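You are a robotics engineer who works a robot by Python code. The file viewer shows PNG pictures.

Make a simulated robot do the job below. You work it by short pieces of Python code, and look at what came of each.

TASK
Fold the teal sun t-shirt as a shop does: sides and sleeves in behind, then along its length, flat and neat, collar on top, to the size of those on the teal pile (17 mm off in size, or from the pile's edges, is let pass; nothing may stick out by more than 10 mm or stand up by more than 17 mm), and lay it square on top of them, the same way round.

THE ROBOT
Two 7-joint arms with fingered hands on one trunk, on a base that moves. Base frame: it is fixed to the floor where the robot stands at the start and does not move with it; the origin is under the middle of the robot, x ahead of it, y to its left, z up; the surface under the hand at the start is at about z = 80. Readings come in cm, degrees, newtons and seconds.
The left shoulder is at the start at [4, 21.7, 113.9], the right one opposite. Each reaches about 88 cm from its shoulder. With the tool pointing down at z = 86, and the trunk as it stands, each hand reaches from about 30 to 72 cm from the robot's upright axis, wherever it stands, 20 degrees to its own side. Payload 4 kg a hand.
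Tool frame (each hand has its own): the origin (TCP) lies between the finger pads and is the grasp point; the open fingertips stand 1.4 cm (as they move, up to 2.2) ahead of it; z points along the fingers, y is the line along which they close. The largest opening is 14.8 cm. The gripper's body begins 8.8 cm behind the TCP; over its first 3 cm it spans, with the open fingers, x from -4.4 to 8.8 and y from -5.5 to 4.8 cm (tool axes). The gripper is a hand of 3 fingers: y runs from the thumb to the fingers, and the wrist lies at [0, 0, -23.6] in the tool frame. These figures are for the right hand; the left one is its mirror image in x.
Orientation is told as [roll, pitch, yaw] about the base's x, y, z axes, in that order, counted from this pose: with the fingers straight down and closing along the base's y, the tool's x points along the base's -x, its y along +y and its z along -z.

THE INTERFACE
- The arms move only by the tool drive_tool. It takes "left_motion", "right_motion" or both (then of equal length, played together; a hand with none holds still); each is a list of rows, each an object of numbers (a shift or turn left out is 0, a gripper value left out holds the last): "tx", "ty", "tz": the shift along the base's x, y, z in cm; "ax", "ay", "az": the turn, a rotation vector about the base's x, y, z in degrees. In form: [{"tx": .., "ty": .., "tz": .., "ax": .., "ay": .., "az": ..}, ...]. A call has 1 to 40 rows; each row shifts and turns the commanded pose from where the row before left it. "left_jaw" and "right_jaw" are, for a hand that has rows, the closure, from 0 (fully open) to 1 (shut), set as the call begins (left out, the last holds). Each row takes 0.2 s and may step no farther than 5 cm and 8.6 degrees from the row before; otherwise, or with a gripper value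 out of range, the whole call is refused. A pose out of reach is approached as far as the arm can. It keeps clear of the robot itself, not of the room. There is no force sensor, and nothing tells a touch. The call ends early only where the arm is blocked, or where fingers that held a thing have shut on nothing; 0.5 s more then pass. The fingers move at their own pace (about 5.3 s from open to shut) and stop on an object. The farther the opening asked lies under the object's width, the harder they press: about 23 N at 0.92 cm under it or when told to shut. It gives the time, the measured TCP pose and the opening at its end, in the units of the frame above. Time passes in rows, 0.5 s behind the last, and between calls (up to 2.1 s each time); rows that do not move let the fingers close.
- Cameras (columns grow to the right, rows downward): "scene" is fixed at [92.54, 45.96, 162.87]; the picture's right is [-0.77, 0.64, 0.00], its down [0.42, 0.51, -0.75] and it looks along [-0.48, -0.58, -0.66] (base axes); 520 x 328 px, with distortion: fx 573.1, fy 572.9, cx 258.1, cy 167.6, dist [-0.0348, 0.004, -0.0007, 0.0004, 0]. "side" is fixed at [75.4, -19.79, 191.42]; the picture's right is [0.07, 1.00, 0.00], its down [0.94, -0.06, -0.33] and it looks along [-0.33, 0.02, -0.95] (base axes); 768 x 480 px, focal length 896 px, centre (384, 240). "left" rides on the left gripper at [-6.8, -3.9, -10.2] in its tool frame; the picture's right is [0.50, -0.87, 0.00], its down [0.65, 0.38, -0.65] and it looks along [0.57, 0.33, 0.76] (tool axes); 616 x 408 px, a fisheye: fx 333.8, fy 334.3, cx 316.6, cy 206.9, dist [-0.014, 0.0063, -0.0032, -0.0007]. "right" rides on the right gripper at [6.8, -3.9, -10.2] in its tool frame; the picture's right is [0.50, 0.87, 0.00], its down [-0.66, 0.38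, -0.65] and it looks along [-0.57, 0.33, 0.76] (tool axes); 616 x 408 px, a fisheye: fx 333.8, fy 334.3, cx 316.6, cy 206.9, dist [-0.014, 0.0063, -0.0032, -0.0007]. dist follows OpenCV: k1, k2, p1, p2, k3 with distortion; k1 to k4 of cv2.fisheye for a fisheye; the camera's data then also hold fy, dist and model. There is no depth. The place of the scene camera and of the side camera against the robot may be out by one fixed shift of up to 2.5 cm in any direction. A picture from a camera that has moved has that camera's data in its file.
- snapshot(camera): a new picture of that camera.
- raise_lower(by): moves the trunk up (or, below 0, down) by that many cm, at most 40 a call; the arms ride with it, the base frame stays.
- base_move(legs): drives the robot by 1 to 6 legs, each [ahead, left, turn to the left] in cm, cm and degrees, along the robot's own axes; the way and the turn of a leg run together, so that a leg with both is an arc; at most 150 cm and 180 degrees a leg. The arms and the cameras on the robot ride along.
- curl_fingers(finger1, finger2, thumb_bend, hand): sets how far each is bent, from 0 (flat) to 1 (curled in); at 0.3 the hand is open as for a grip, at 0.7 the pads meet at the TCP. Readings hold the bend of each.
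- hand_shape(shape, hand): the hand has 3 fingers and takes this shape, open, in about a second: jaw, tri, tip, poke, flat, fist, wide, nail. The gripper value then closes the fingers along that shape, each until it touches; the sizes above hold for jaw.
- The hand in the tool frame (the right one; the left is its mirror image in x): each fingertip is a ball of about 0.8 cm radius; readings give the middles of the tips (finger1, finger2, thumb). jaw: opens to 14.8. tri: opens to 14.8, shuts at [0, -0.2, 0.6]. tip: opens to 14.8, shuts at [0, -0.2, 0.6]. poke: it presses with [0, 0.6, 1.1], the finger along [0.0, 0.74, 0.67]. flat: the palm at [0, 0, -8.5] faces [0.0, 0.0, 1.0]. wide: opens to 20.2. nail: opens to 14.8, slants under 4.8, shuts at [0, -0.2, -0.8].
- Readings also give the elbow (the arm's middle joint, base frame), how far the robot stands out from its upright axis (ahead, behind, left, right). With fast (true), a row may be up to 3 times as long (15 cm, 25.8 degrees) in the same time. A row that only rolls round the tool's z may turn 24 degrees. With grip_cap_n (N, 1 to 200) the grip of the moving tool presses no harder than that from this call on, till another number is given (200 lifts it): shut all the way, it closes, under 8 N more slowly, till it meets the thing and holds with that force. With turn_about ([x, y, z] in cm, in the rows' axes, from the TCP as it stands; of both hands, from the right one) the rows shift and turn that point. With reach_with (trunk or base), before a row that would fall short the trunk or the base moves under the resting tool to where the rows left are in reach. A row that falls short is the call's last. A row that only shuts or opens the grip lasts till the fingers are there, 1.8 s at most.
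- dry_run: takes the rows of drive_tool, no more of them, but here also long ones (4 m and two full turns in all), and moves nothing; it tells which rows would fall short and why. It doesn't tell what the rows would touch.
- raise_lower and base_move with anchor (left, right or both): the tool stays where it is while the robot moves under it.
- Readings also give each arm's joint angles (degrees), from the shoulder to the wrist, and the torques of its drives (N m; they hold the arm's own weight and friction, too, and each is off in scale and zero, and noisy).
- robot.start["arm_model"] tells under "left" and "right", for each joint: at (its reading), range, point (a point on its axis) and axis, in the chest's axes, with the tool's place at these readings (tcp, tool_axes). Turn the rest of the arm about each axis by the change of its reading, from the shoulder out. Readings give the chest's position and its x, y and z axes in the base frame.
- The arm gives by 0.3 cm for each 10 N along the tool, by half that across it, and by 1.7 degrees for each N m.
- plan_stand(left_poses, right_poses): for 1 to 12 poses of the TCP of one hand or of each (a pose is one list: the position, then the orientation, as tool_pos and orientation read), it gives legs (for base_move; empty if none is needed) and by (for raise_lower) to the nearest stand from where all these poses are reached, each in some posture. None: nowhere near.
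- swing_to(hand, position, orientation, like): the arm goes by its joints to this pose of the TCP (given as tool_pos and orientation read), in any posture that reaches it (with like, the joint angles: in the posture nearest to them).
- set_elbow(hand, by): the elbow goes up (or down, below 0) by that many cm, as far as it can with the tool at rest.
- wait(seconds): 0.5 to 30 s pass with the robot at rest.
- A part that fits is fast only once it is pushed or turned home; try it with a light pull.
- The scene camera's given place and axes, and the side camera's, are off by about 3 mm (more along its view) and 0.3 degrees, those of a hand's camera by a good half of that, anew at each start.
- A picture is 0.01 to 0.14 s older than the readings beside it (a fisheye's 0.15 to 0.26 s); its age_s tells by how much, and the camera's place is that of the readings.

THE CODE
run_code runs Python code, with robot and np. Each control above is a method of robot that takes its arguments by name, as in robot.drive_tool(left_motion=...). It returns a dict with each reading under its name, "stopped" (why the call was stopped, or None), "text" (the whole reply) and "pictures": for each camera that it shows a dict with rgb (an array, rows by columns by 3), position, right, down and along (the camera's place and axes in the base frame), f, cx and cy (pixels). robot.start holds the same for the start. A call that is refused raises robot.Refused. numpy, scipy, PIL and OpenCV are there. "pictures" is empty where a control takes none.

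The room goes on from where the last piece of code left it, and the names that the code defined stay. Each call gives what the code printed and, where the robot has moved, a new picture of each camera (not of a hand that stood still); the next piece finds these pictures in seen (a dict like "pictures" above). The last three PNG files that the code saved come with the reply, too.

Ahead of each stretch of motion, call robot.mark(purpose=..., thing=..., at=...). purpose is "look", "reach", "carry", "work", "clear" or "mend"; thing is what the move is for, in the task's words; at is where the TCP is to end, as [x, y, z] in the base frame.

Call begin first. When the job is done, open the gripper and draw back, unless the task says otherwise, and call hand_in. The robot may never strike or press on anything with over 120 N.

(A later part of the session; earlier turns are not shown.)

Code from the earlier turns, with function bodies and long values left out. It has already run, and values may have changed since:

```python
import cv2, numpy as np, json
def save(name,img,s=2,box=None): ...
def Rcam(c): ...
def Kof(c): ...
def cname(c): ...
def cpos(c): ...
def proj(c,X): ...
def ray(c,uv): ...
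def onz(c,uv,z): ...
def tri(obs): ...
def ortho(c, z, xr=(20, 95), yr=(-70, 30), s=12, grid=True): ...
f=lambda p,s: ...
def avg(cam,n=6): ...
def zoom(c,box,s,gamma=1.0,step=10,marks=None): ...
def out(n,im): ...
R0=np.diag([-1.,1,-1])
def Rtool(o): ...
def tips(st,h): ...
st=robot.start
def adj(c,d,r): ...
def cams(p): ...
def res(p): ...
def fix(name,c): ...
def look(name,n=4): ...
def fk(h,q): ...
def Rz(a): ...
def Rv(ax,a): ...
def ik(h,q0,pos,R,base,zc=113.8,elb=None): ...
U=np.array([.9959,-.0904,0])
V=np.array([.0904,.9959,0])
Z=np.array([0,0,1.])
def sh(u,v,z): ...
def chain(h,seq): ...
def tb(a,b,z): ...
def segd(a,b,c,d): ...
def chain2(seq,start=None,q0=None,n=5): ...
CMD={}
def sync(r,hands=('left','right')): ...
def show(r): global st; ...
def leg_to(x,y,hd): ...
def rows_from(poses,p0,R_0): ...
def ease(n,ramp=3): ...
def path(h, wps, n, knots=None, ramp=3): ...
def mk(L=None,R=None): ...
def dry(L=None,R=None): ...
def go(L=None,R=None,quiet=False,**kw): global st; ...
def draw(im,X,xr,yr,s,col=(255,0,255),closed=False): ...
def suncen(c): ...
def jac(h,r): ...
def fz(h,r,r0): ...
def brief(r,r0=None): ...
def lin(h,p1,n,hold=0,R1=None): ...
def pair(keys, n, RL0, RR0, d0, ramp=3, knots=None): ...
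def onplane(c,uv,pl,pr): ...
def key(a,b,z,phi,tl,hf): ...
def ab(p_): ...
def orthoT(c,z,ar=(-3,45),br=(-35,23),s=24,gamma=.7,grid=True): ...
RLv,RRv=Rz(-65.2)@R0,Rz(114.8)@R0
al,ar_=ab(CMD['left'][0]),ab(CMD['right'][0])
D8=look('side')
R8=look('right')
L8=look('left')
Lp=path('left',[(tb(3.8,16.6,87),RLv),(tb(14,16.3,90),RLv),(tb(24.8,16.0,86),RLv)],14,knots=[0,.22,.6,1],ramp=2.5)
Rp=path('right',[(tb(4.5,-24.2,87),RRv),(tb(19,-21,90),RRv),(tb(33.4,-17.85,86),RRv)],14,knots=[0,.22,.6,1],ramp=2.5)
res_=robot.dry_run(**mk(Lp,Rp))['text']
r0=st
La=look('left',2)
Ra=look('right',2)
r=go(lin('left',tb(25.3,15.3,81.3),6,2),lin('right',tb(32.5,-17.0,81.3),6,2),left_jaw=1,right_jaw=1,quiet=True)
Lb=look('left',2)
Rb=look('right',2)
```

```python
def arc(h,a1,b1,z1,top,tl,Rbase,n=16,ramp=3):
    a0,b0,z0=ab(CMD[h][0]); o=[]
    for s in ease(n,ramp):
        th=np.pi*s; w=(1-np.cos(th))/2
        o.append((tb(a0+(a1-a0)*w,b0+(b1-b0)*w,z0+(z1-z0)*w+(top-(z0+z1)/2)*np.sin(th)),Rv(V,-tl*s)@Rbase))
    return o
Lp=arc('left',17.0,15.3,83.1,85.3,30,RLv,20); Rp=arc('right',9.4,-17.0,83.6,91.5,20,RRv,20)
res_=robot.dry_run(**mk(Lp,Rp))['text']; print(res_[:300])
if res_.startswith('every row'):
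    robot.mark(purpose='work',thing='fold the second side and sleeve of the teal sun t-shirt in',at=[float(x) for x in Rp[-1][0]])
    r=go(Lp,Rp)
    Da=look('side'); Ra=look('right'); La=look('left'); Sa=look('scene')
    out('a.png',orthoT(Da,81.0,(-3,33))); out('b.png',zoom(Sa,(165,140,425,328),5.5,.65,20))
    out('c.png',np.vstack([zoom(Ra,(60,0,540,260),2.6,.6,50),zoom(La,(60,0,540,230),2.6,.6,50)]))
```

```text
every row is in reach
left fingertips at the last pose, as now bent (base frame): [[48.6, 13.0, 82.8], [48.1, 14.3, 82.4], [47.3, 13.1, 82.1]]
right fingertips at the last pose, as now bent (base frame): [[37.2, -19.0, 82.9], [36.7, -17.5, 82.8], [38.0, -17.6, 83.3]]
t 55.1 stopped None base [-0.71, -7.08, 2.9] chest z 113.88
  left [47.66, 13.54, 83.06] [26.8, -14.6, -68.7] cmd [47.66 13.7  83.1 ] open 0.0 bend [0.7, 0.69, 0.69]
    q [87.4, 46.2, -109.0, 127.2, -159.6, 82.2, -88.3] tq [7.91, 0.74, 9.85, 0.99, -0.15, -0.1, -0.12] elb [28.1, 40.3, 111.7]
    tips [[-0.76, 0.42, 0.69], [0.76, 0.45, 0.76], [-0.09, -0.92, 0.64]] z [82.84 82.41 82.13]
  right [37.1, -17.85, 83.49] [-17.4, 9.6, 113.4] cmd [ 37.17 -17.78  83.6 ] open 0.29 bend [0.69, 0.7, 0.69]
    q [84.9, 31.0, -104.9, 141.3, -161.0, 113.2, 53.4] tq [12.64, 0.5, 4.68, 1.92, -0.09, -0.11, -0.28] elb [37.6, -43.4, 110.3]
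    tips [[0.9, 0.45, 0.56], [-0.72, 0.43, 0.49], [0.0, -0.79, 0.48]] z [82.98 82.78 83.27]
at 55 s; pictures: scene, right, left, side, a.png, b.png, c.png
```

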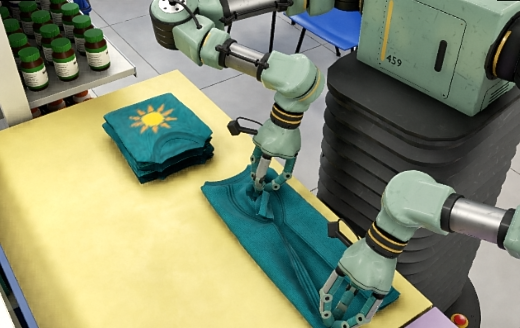

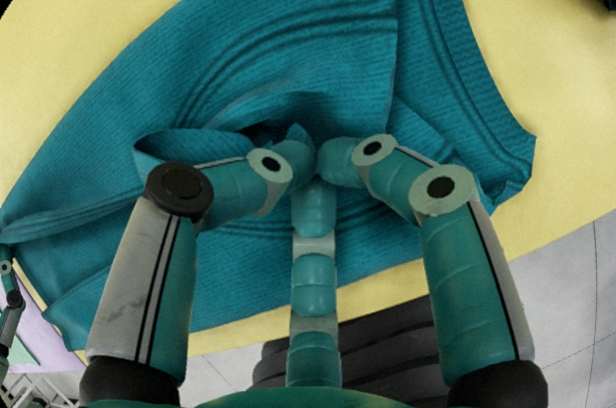

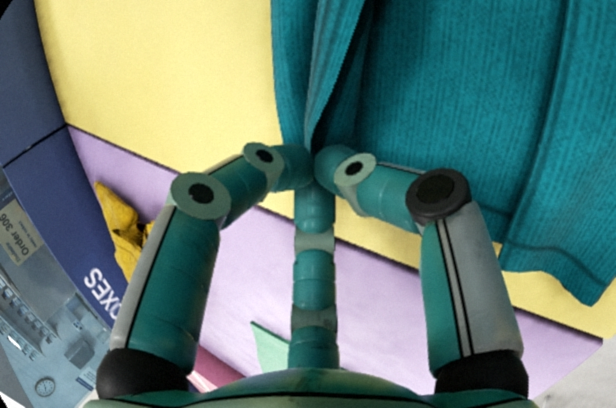

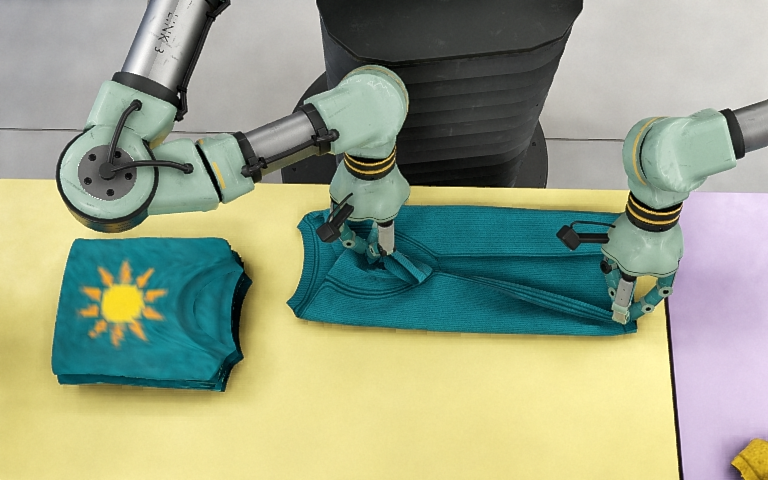

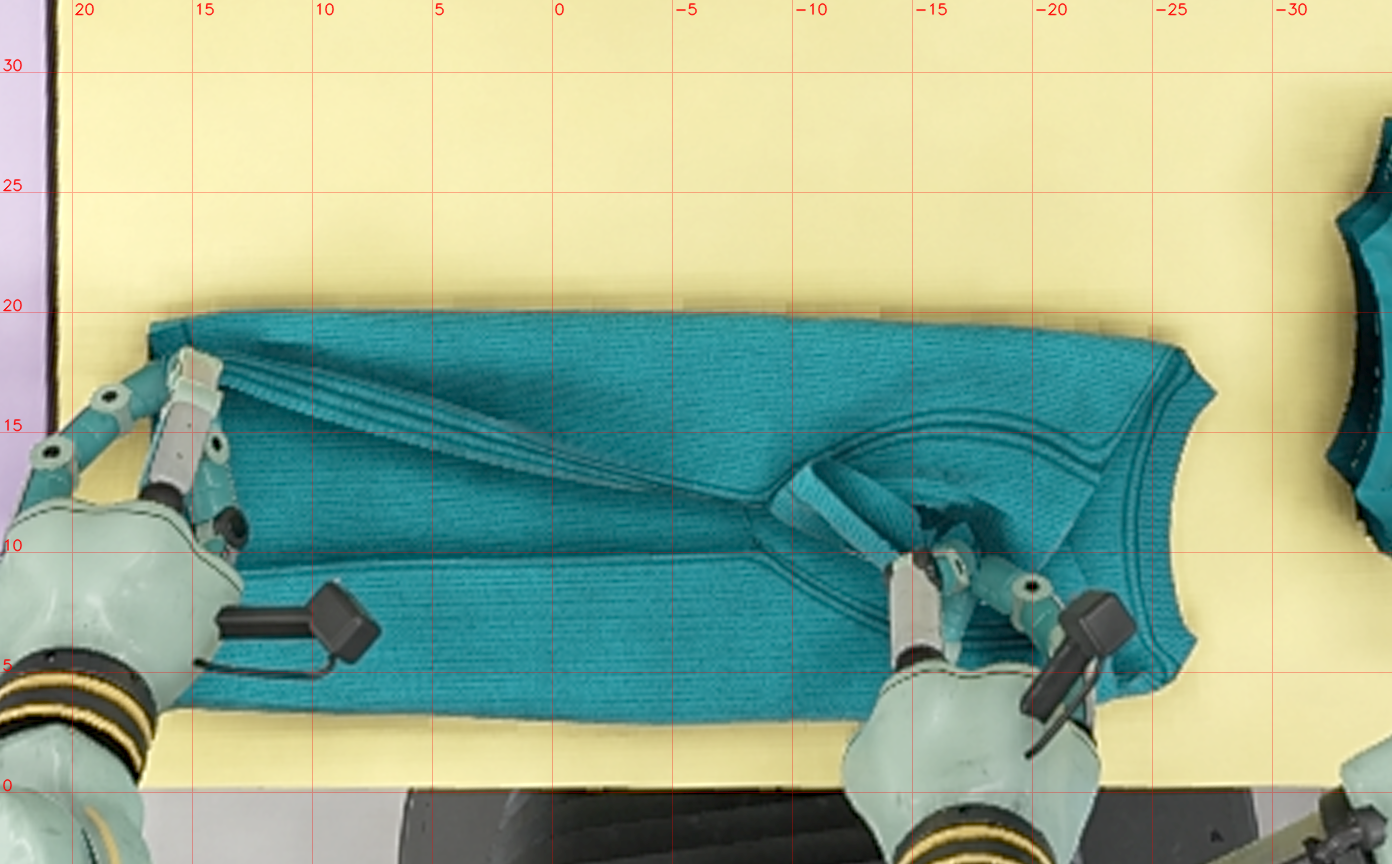

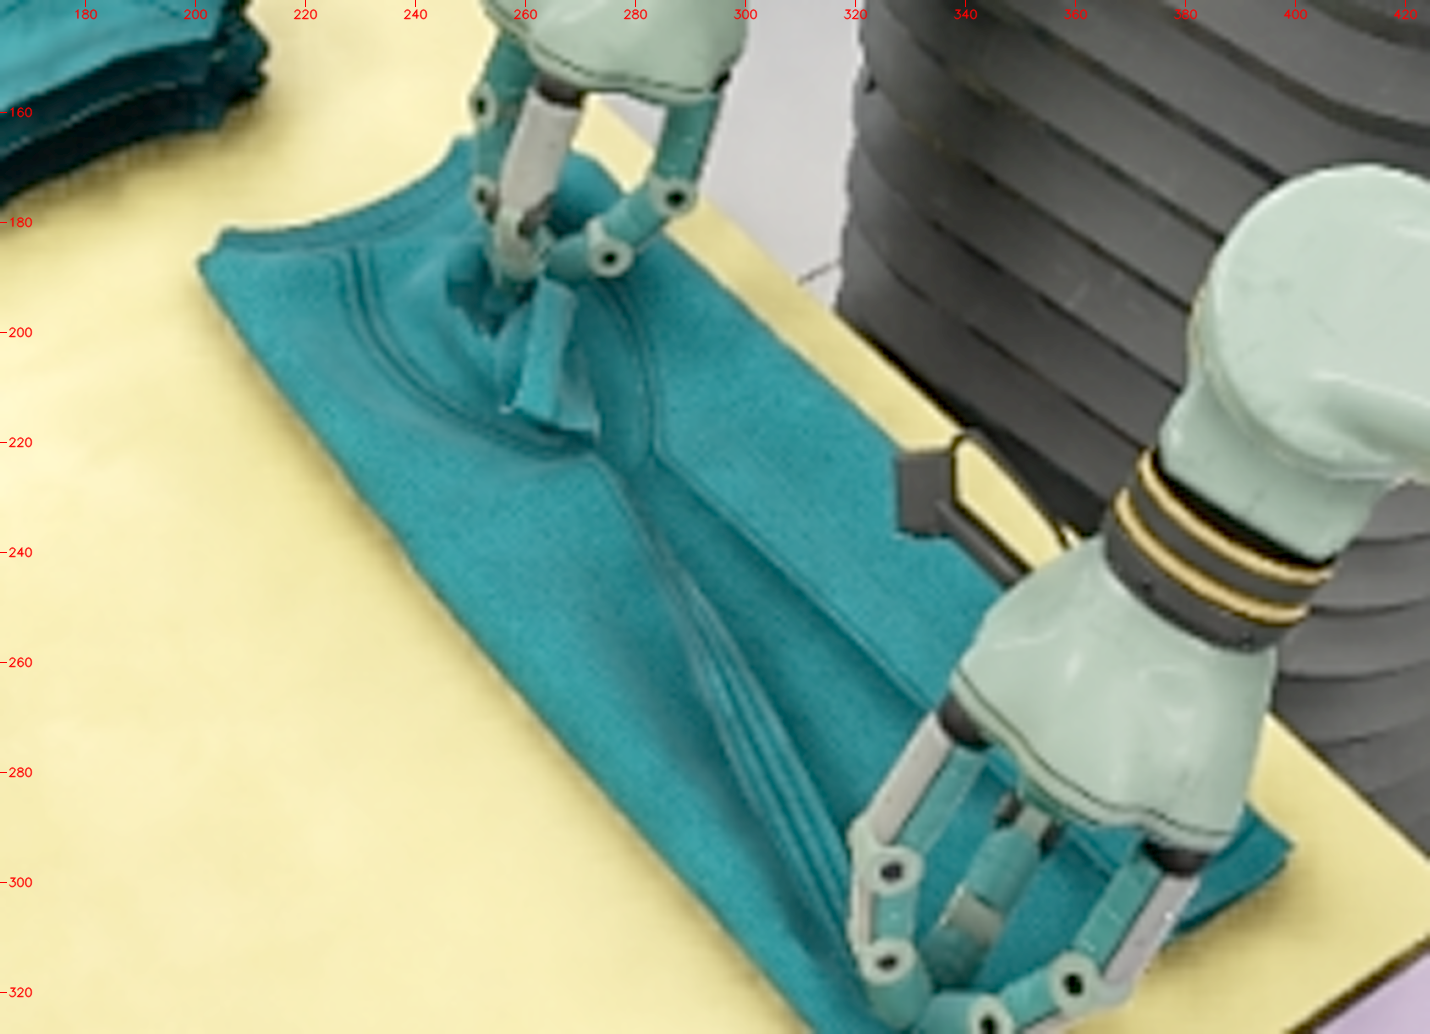

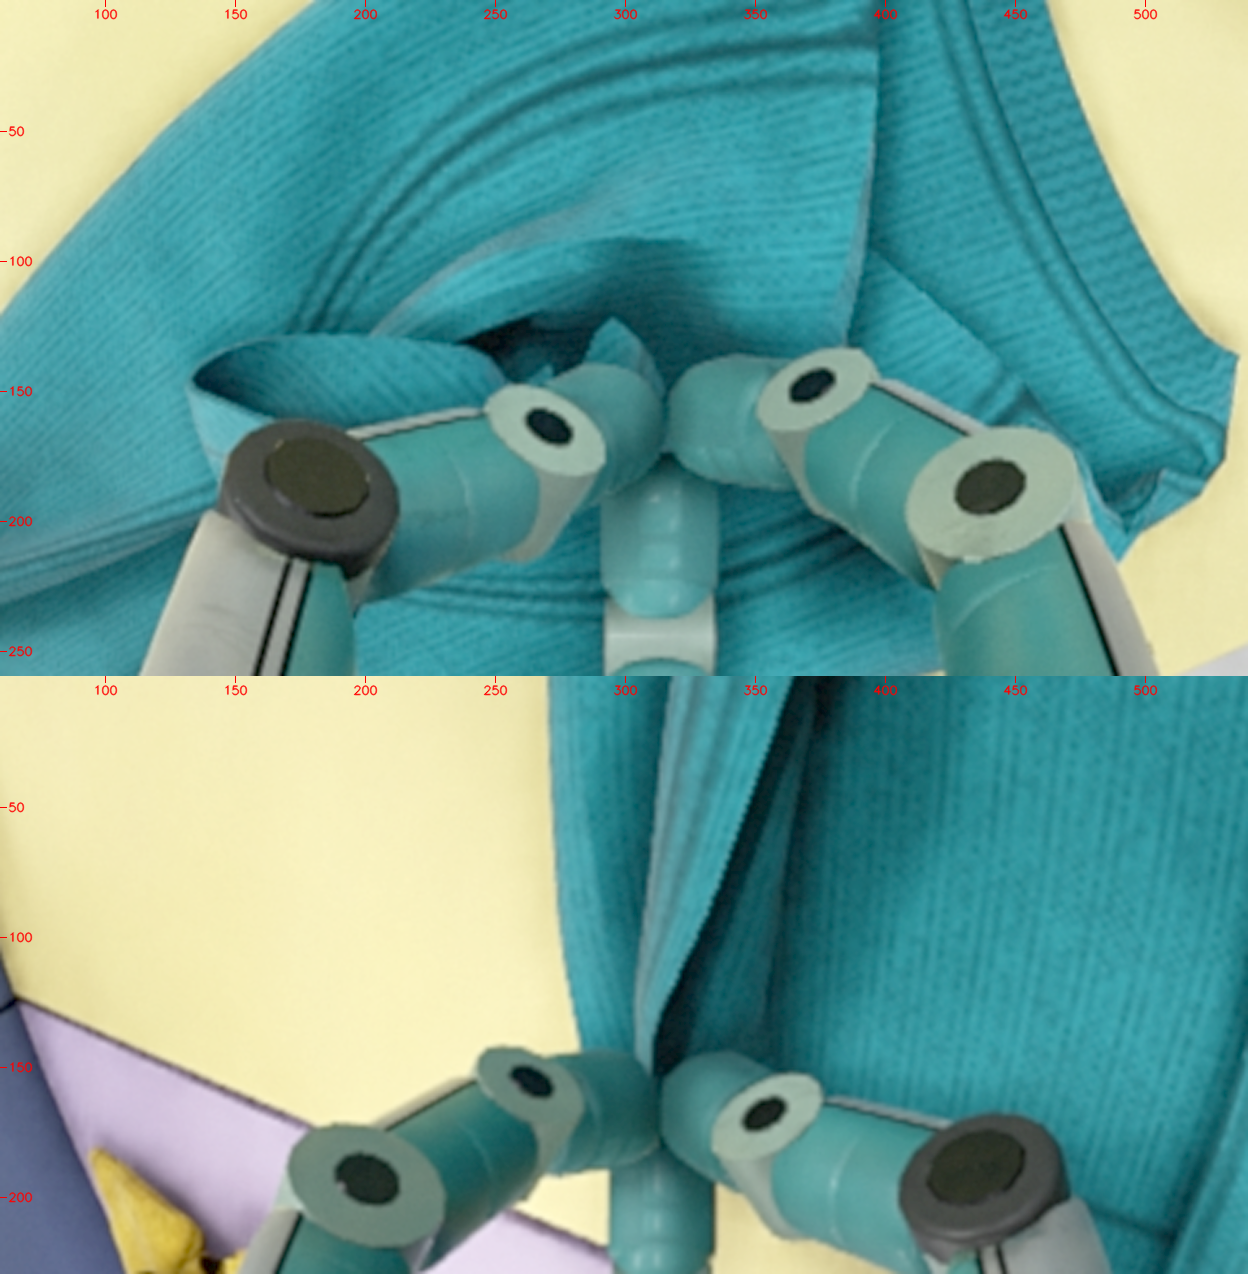

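```python
RLt,RRt=CMD['left'][1],CMD['right'][1]
Lp=path('left',[(tb(19.0,15.3,84.2),RLt),(tb(18.1,15.3,83.2),RLt)],10,ramp=2)
Rp=path('right',[(tb(14.3,-18.0,87.5),RRt),(tb(12.0,-18.0,84.0),RRt)],10,ramp=2)
robot.mark(purpose='work',thing='set the width of the second side fold of the teal sun t-shirt',at=[float(x) for x in Rp[-1][0]])
r=go(Lp,Rp)
Da=look('side'); Ra=look('right'); La=look('left'); Sa=look('scene')
out('a.png',orthoT(Da,81.0,(-3,33))); out('b.png',zoom(Sa,(165,140,425,328),5.5,.65,20))
```

```text
t 57.6 stopped None base [-0.7, -7.08, 2.9] chest z 113.87
  left [48.79, 13.46, 83.11] [26.8, -14.6, -68.6] cmd [48.76 13.6  83.2 ] open 0.0 bend [0.7, 0.69, 0.69]
    q [87.4, 45.6, -108.4, 124.9, -158.1, 81.0, -89.3] tq [8.03, 0.79, 9.88, 1.24, -0.05, -0.04, -0.15] elb [28.4, 40.0, 111.8]
    tips [[-0.76, 0.42, 0.69], [0.76, 0.45, 0.76], [-0.09, -0.92, 0.64]] z [82.89 82.46 82.18]
  right [39.56, -19.14, 83.84] [-17.3, 9.6, 113.4] cmd [ 39.67 -19.01  84.  ] open 0.29 bend [0.69, 0.7, 0.69]
    q [85.4, 34.9, -103.4, 138.0, -158.3, 109.4, 48.5] tq [12.59, 0.18, 4.87, 1.81, -0.17, 0.03, -0.23] elb [36.6, -45.6, 110.7]
    tips [[0.9, 0.45, 0.56], [-0.72, 0.43, 0.49], [0.0, -0.79, 0.48]] z [83.33 83.13 83.62]
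at 58 s; pictures: scene, right, left, side, a.png, b.png
```

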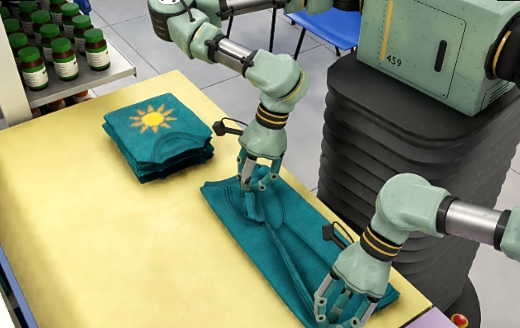

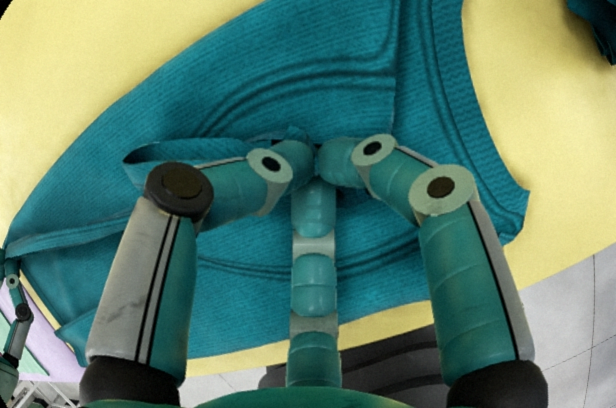

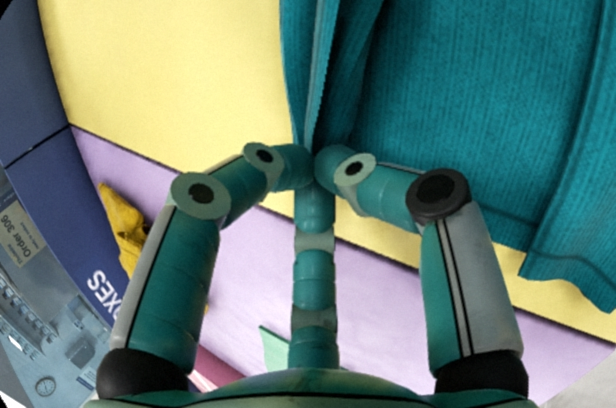

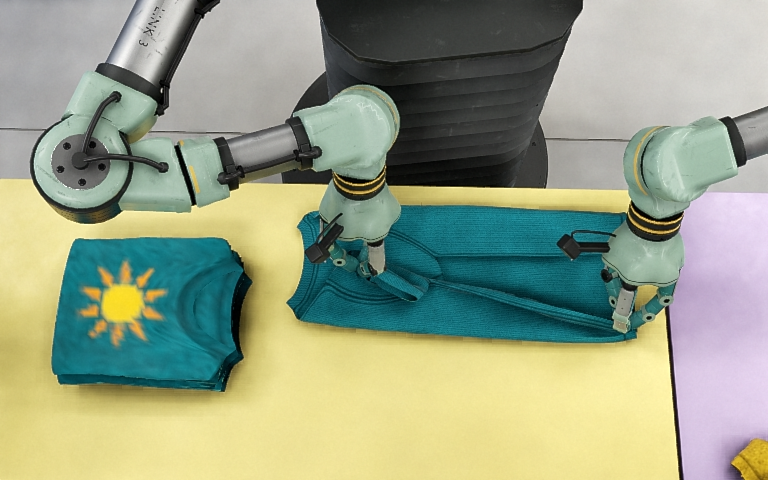

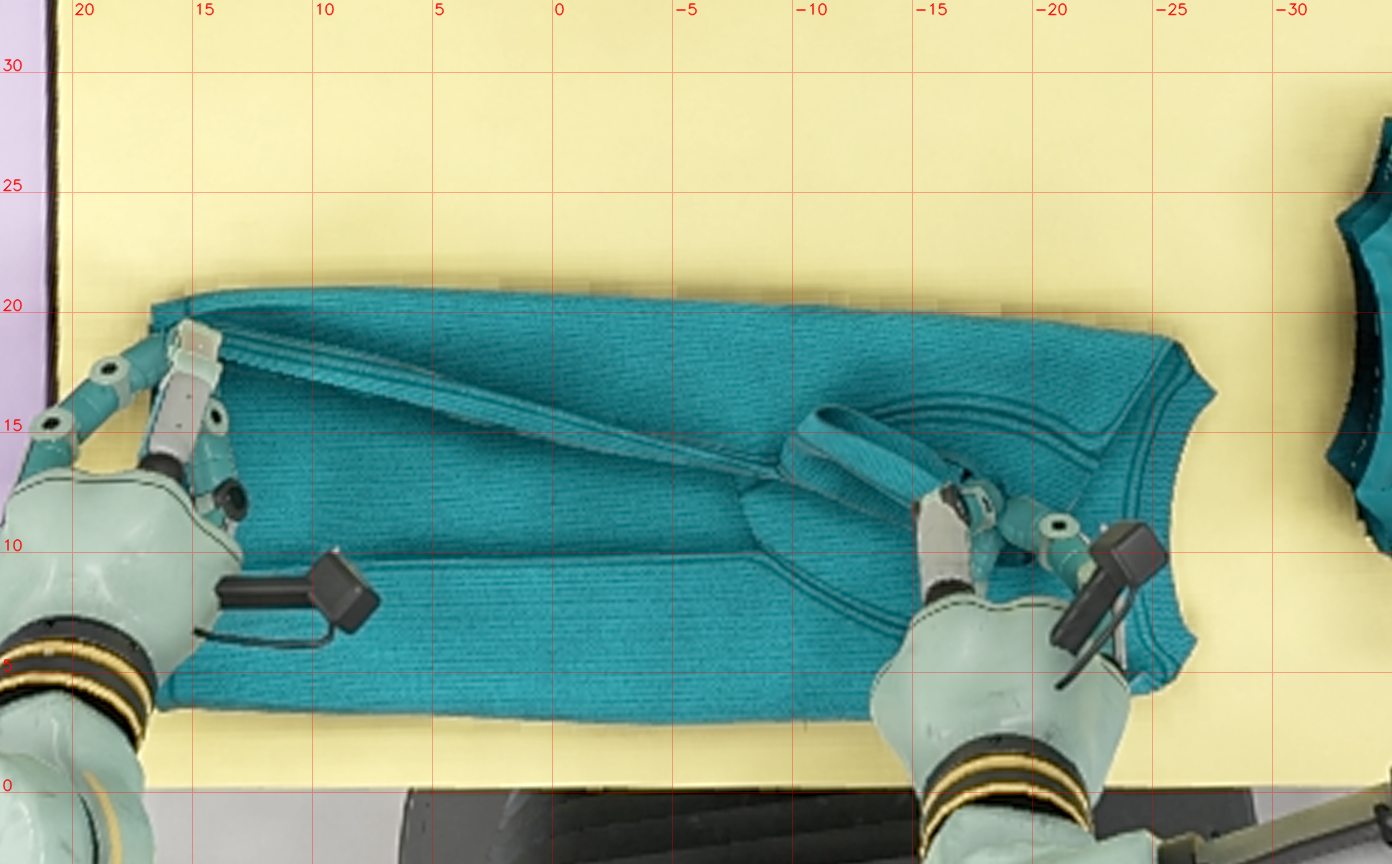

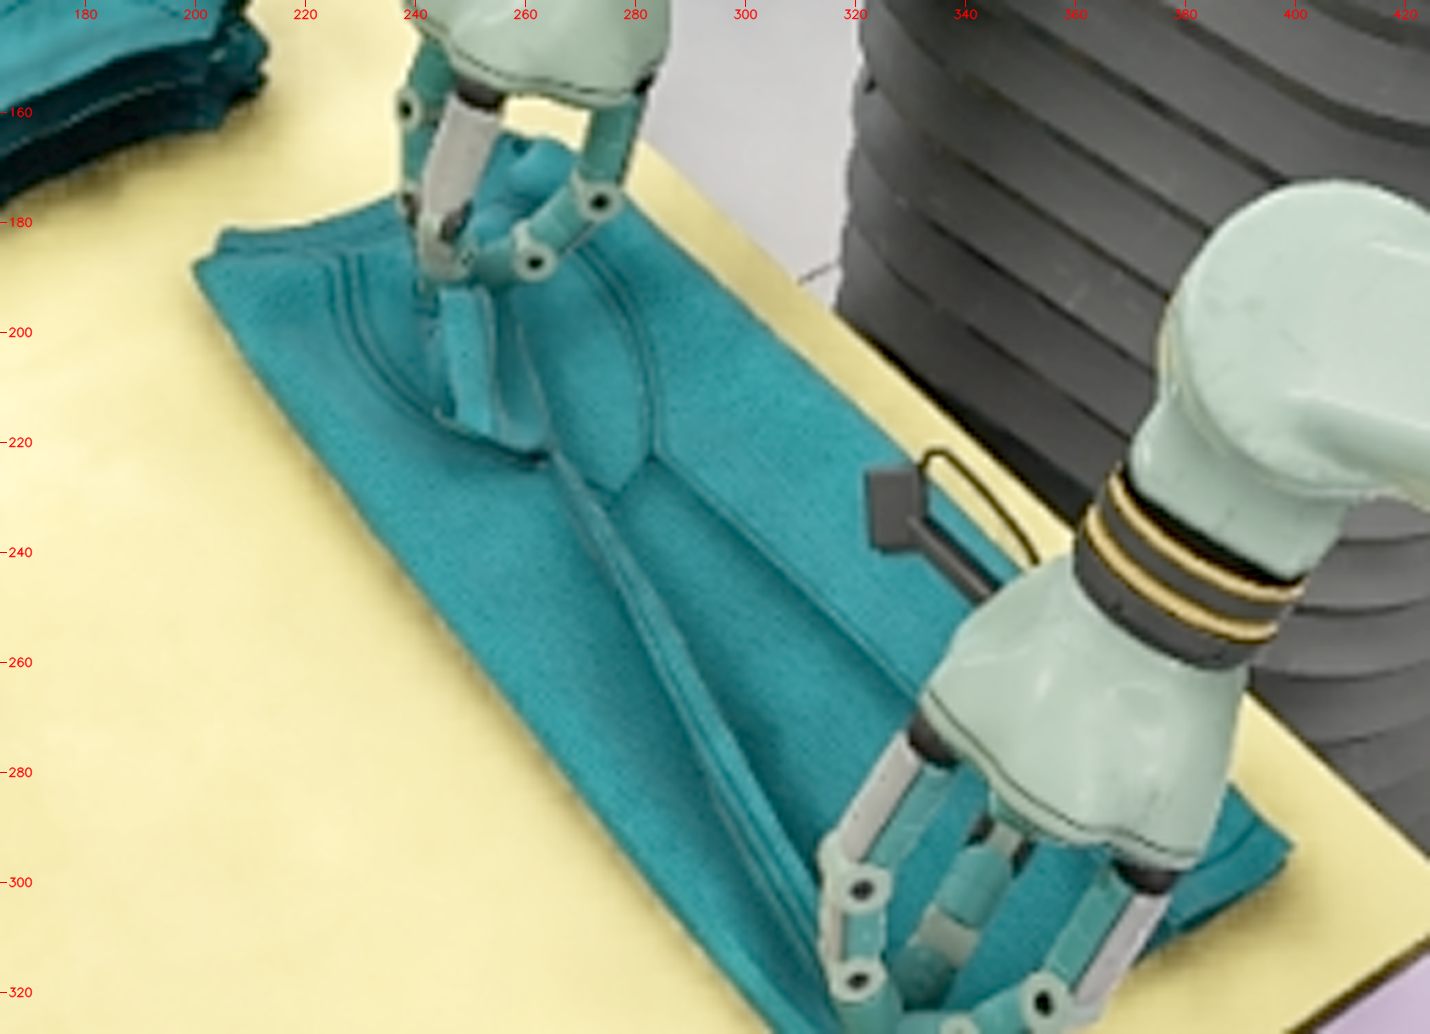

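```python
robot.mark(purpose='work',thing='lay the second side and sleeve of the teal sun t-shirt flat',at=[float(x) for x in tb(10.2,-17.7,83.7)])
r=go(lin('left',tb(17.7,15.3,83.1),3),lin('right',tb(10.2,-17.7,83.7),3),quiet=True)
Lp=path('left',[(tb(16.2,15.6,83.3),Rv(V,-27)@RLv),(tb(13.3,15.6,83.7),Rv(V,-18)@RLv)],10,ramp=2)
Rp=path('right',[(tb(8.5,-17.7,83.8),Rv(V,-14)@RRv),(tb(5.0,-17.3,84.1),Rv(V,-3)@RRv)],10,ramp=2)
res_=robot.dry_run(**mk(Lp,Rp))['text']; print(res_[:300])
if res_.startswith('every row'):
    robot.mark(purpose='clear',thing='let go of the second side fold of the teal sun t-shirt',at=[float(x) for x in Rp[-1][0]])
    r=go(Lp,Rp,left_jaw=.66,right_jaw=.66)
    Da=look('side'); Ra=look('right'); La=look('left'); Sa=look('scene')
    out('a.png',orthoT(Da,81.0,(-3,33))); out('b.png',zoom(Sa,(165,140,425,328),5.5,.65,20))
    out('c.png',np.vstack([zoom(Ra,(60,0,540,260),2.6,.6,50),zoom(La,(60,0,540,230),2.6,.6,50)]))
```

```text
every row is in reach
left fingertips at the last pose, as now bent (base frame): [[44.9, 13.7, 83.2], [44.3, 14.9, 83.0], [43.5, 13.7, 82.8]]
right fingertips at the last pose, as now bent (base frame): [[32.6, -18.9, 83.4], [32.1, -17.4, 83.4], [33.5, -17.5, 83.5]]
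t 61.6 stopped None base [-0.71, -7.08, 2.9] chest z 113.87
  left [44.08, 14.18, 83.6] [15.6, -8.9, -66.3] cmd [44.01 14.33 83.7 ] open 4.98 bend [0.56, 0.56, 0.57]
    q [91.3, 46.5, -108.2, 126.6, -142.5, 84.5, -95.9] tq [8.42, -0.37, 9.88, 0.48, 0.09, -0.08, -0.17] elb [28.1, 40.4, 113.6]
    tips [[-2.76, 1.69, 0.67], [2.89, 1.69, 0.55], [-0.01, -3.31, 0.58]] z [83.84 83.08 82.17]
  right [32.69, -17.89, 83.99] [-2.5, 1.4, 114.8] cmd [ 32.77 -17.68  84.1 ] open 5.05 bend [0.56, 0.56, 0.56]
    q [81.5, 34.3, -95.1, 138.4, -140.1, 109.2, 47.4] tq [13.33, 0.01, 5.35, 1.37, 0.13, 0.07, -0.25] elb [36.5, -45.2, 109.0]
    tips [[2.83, 1.63, 0.63], [-2.88, 1.59, 0.63], [0.02, -3.32, 0.57]] z [83.36 83.22 83.57]
at 62 s; pictures: scene, right, left, side, a.png, b.png, c.png
```

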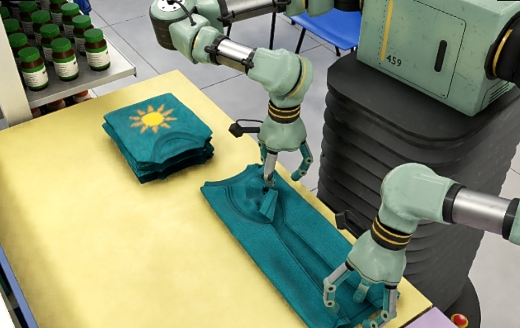

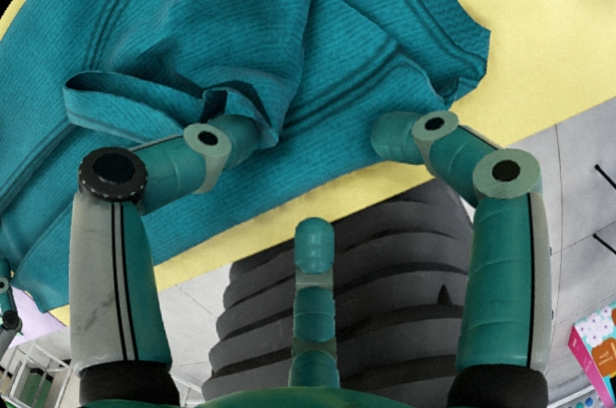

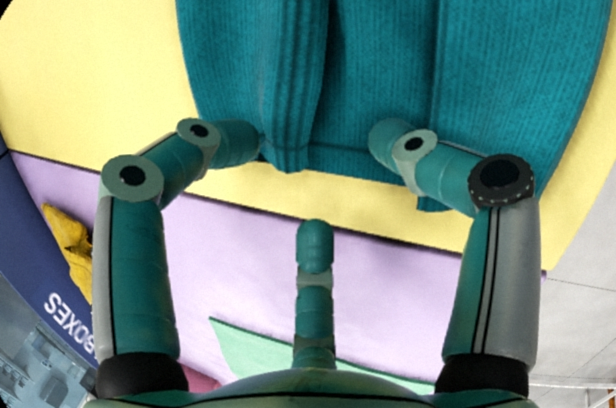

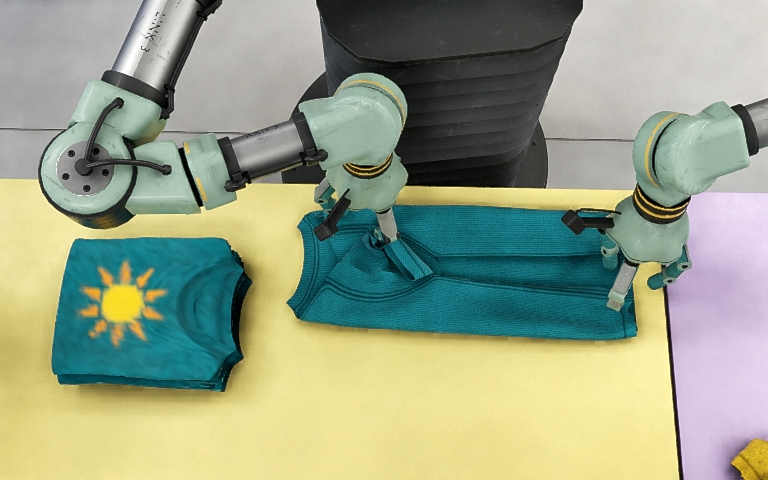

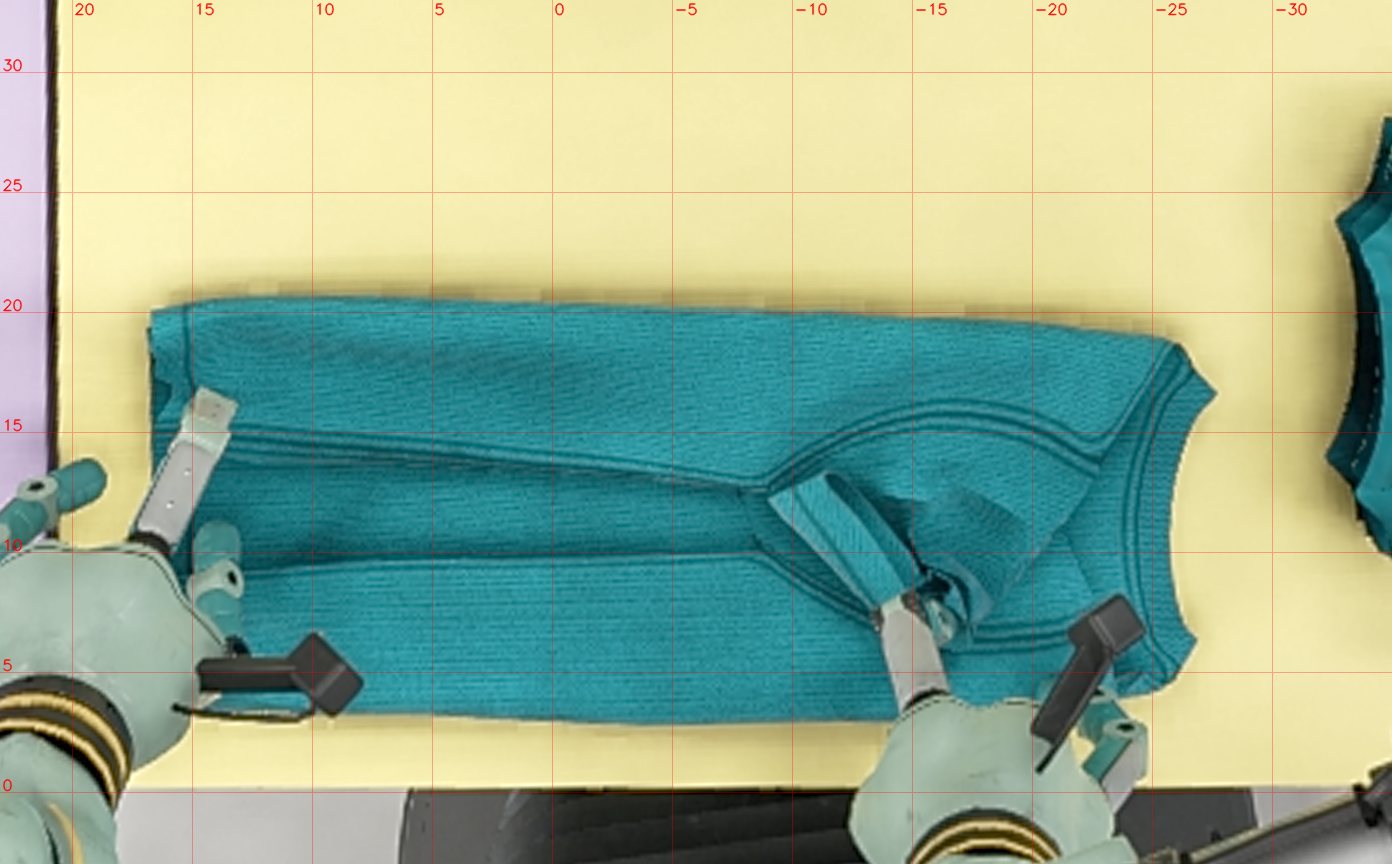

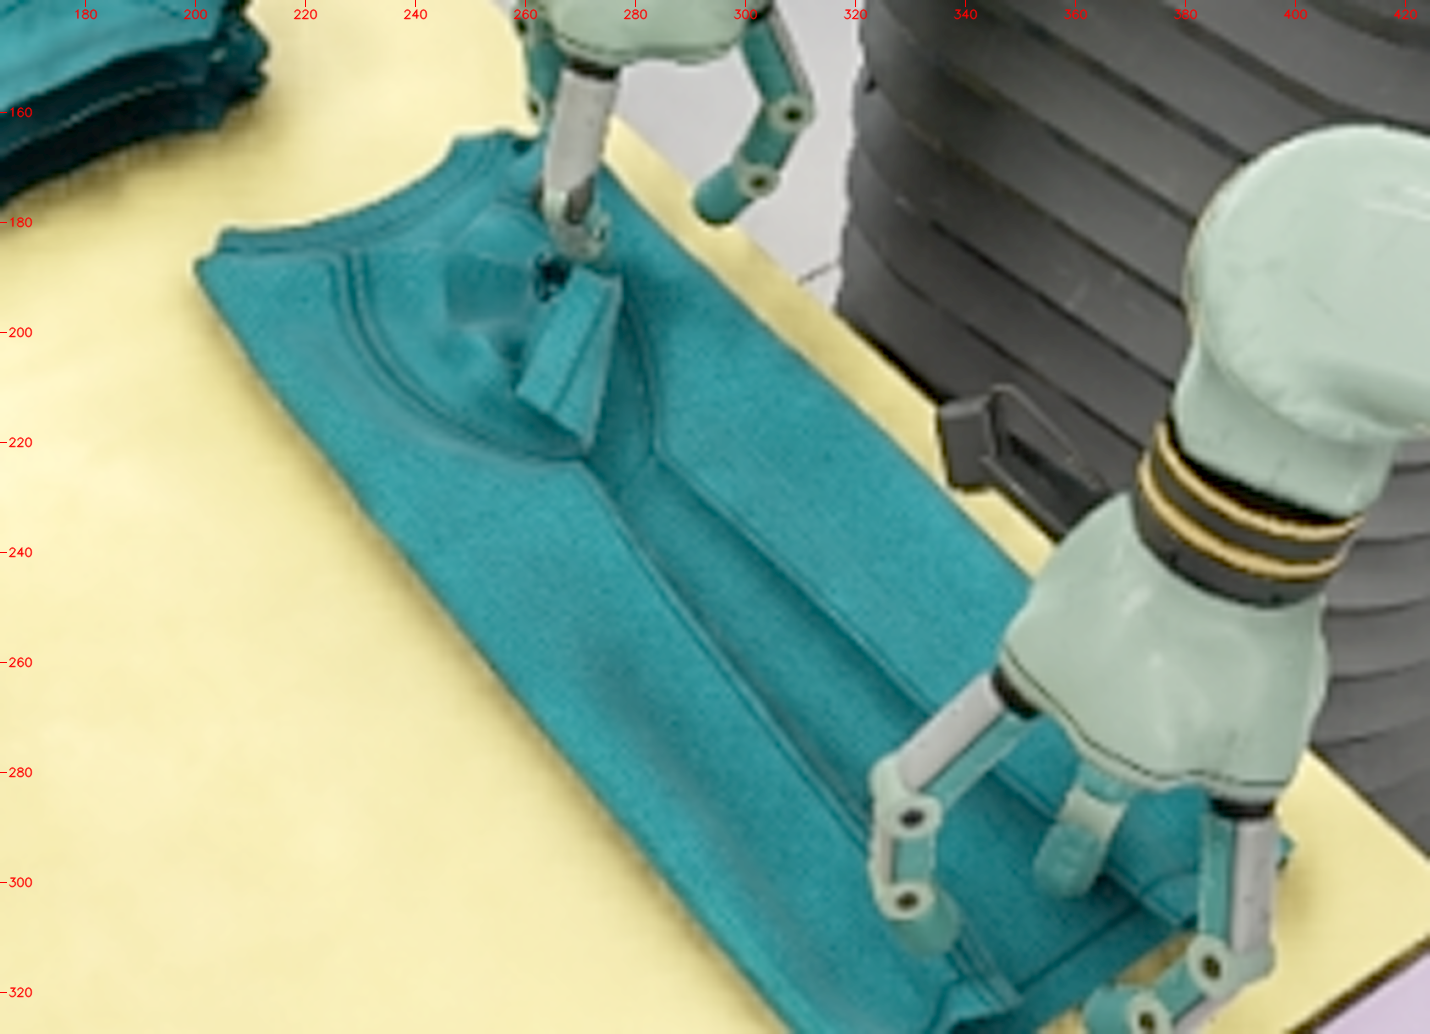

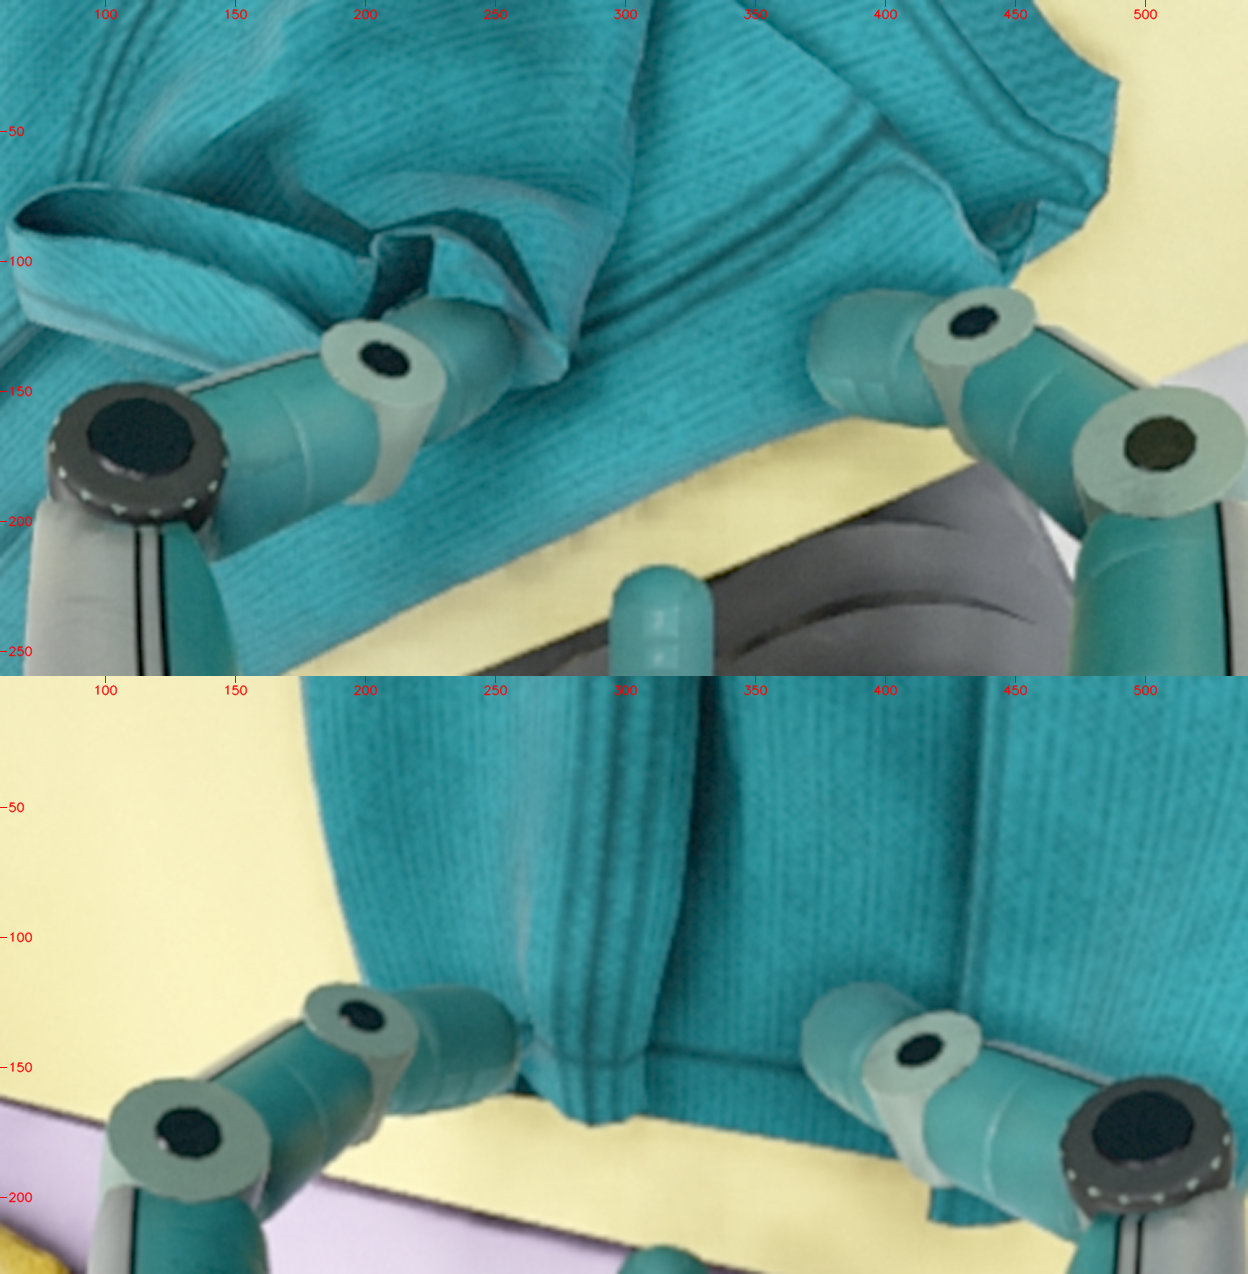

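```python
def fromT(c,px,z,ar,br=(-35,23),s=24): return tuple(proj(c,tb(ar[1]-px[1]/s,br[1]-px[0]/s,z)))
def zp(px,box,s): return (box[0]+px[0]/s-.5,box[1]+px[1]/s-.5)
sb=(165,140); rb=(60,0)
def T3(n,obs): X,e=tri(obs); print(n,ab(X),e)
T3('cuff low corner',[(Da,fromT(Da,(830,473),81,(-3,33))),(Sa,zp((517,396),sb,5.5)),(Ra,zp((14,220),rb,2.6))])
T3('armpit B',[(Da,fromT(Da,(769,494),81,(-3,33))),(Sa,zp((584,458),sb,5.5))])
T3('cuff bend',[(Da,fromT(Da,(769,494),81,(-3,33))),(Sa,zp((585,442),sb,5.5)),(Ra,zp((25,325),rb,2.6))])
T3('cuff tip',[(Da,fromT(Da,(968,645),81,(-3,33))),(Ra,zp((566,372),rb,2.6))])
T3('armpit A',[(Da,fromT(Da,(762,556),81,(-3,33))),(Sa,zp((657,457),sb,5.5))])
T3('sh seam B',[(Da,fromT(Da,(1103,466),81,(-3,33))),(Sa,zp((362,250),sb,5.5))])
T3('hem B',[(La,zp((590,1124-676),rb,2.6)),(Sa,zp((1022,1003),sb,5.5))])
T3('neck far',[(Da,fromT(Da,(1217,394),81,(-3,33))),(Sa,zp((222,231),sb,5.5))])
T3('neck near',[(Da,fromT(Da,(1196,640),81,(-3,33))),(Sa,zp((456,140),sb,5.5)),(Ra,zp((1119,82),rb,2.6))])
print([ab(x) for x in tips(st,'left')],[ab(x) for x in tips(st,'right')])
out('a.png',np.hstack([zoom(Da,(340,200,460,310),7,.6),zoom(Sa,(225,165,305,235),11,.6)]))
```

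```text
cuff low corner [ 14.04 -11.45  83.74] [0.21, 0.12, 0.14]
armpit B [12.68 -9.09 81.74] [0.05, 0.05]
cuff bend [12.87 -9.01 82.76] [0.14, 0.09, 0.07]
cuff tip [  7.08 -17.27  83.88] [0.07, 0.07]
armpit A [ 9.69 -8.73 80.31] [0.08, 0.08]
sh seam B [ 13.43 -22.88  81.26] [0.23, 0.23]
hem B [15.22 16.36 82.19] [0.23, 0.23]
neck far [ 16.4  -27.81  80.15] [0.05, 0.05]
neck near [  6.2  -26.93  80.41] [0.09, 0.05, 0.05]
[array([16.3 , 13.91, 83.84]), array([13.57, 18.8 , 83.08]), array([10.85, 13.78, 82.17])] [array([  4.98, -20.78,  83.36]), array([  2.16, -15.82,  83.22]), array([  7.85, -15.87,  83.57])]
at 62 s; pictures: a.png
```

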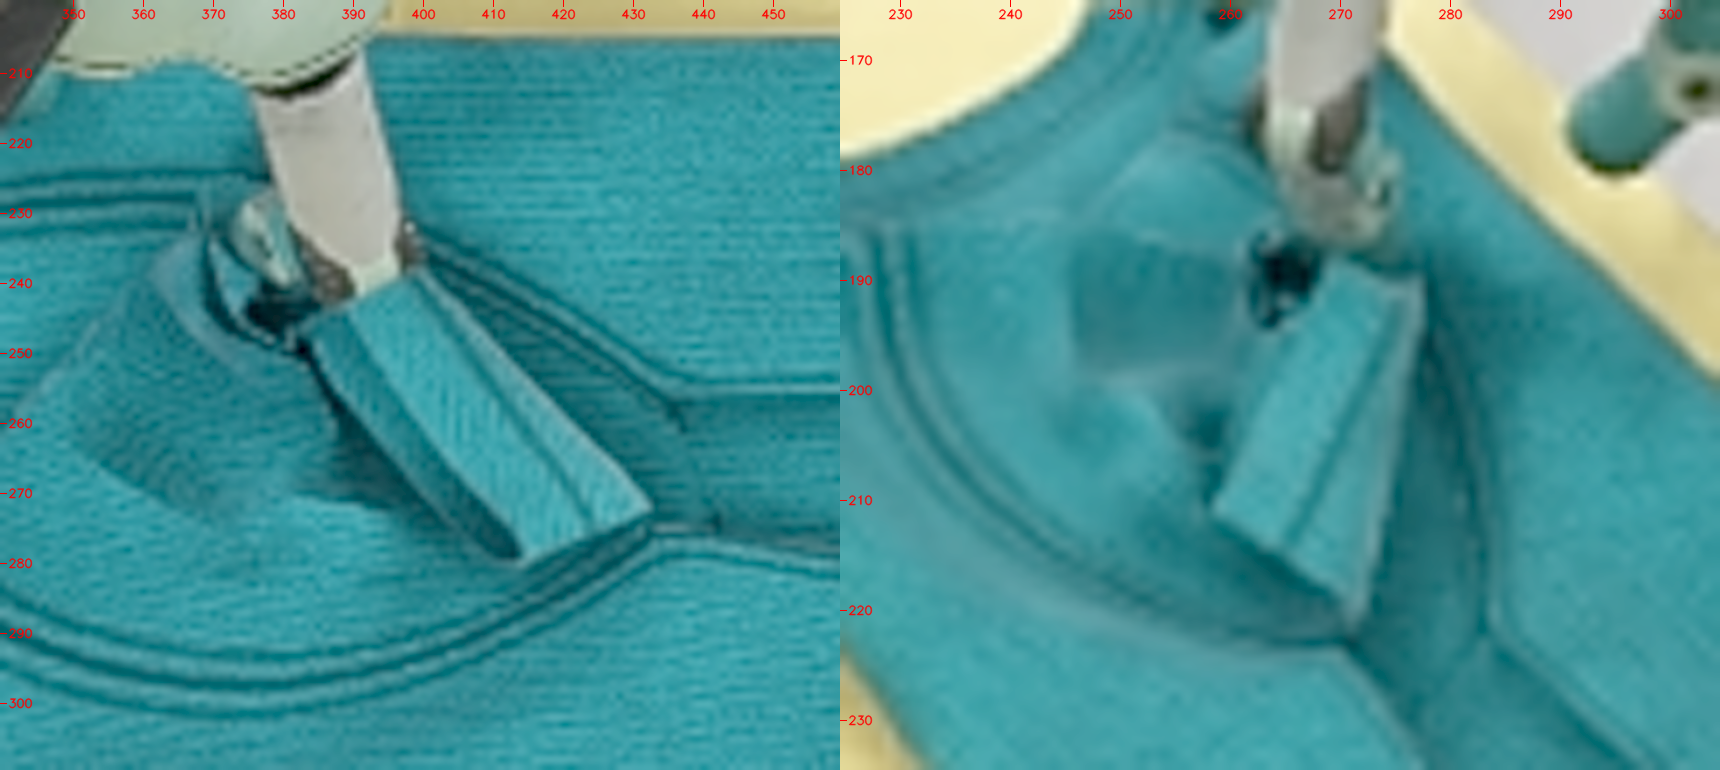

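```python
def bytip(h,i,p_,R_): return (np.array(p_)-R_@np.array(st[h+'_fingertips'][i]),R_)
def lean(dirv,t):  # fingers point toward dirv (horizontal) by t degrees
    return Rv(np.cross(dirv,Z),t)
dS=-0.84*U+0.54*V
RS=lean(dS,20)@Rz(57)@RRv
Lp=path('left',[bytip('left',0,tb(14.2,14.2,83.1),Rv(V,-4)@RLv),bytip('left',0,tb(12.3,14.2,82.6),Rv(V,10)@RLv),bytip('left',0,tb(11.0,14.2,83.6),Rv(V,12)@RLv),(tb(9,15.5,89),Rv(V,6)@RLv)],16,ramp=2,knots=[0,.28,.56,.72,1])
Rp=path('right',[(tb(5.3,-17.0,87.5),Rz(10)@RRv),bytip('right',0,tb(13.3,-16.3,87.0),RS),bytip('right',0,tb(13.9,-16.3,85.2),RS)],16,ramp=2,knots=[0,.25,.85,1])
for ps,h in((Lp,'left'),(Rp,'right')): print([ab(ps[-1][0]+ps[-1][1]@np.array(t)) for t in st[h+'_fingertips']])
res_=robot.dry_run(**mk(Lp,Rp))['text']; print(res_[:300])
if res_.startswith('every row'):
    robot.mark(purpose='work',thing='smooth the second side and sleeve of the teal sun t-shirt',at=[float(x) for x in Rp[-1][0]])
    r=go(Lp,Rp)
    Da=look('side'); Ra=look('right'); La=look('left'); Sa=look('scene')
    out('a.png',orthoT(Da,81.0,(-3,33))); out('b.png',zoom(Sa,(165,140,425,328),5.5,.65,20))
    out('c.png',np.vstack([zoom(Ra,(60,40,540,300),2.6,.6,50),zoom(La,(60,0,540,230),2.6,.6,50)]))
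```

```text
[array([11.76, 13.95, 88.04]), array([ 8.96, 18.85, 88.45]), array([ 6.09, 13.84, 88.72])]
[array([ 13.9, -16.3,  85.2]), array([  8.45, -16.12,  86.9 ]), array([ 11.62, -11.38,  86.93])]
every row is in reach
left fingertips at the last pose, as now bent (base frame): [[42.4, 12.6, 88.1], [40.0, 17.8, 88.4], [36.7, 13.0, 88.7]]
right fingertips at the last pose, as now bent (base frame): [[41.7, -17.6, 85.1], [36.2, -17.0, 86.8], [39.8, -12.6, 86.8]]
t 65.5 stopped None base [-0.71, -7.08, 2.9] chest z 113.87
  left [39.82, 14.44, 88.93] [-5.4, 2.9, -65.1] cmd [39.71 14.62 89.  ] open 4.98 bend [0.56, 0.56, 0.57]
    q [100.0, 42.9, -106.3, 116.3, -111.6, 96.9, -116.0] tq [9.32, -1.99, 10.61, -0.92, 0.49, 0.14, -0.23] elb [29.4, 38.7, 118.11]
    tips [[-2.76, 1.69, 0.67], [2.89, 1.69, 0.55], [-0.01, -3.31, 0.58]] z [87.97 88.37 88.66]
  right [39.37, -15.87, 86.81] [-10.1, -17.4, 173.3] cmd [ 39.48 -15.73  86.91] open 5.05 bend [0.56, 0.56, 0.56]
    q [84.8, 37.6, -91.8, 110.9, -105.6, 94.4, -36.2] tq [14.54, 0.19, 6.1, 1.41, 0.27, -0.08, -0.21] elb [35.8, -47.1, 111.1]
    tips [[2.83, 1.63, 0.63], [-2.88, 1.59, 0.63], [0.02, -3.32, 0.57]] z [85.1  86.81 86.82]
at 65 s; pictures: scene, right, left, side, a.png, b.png, c.png
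```

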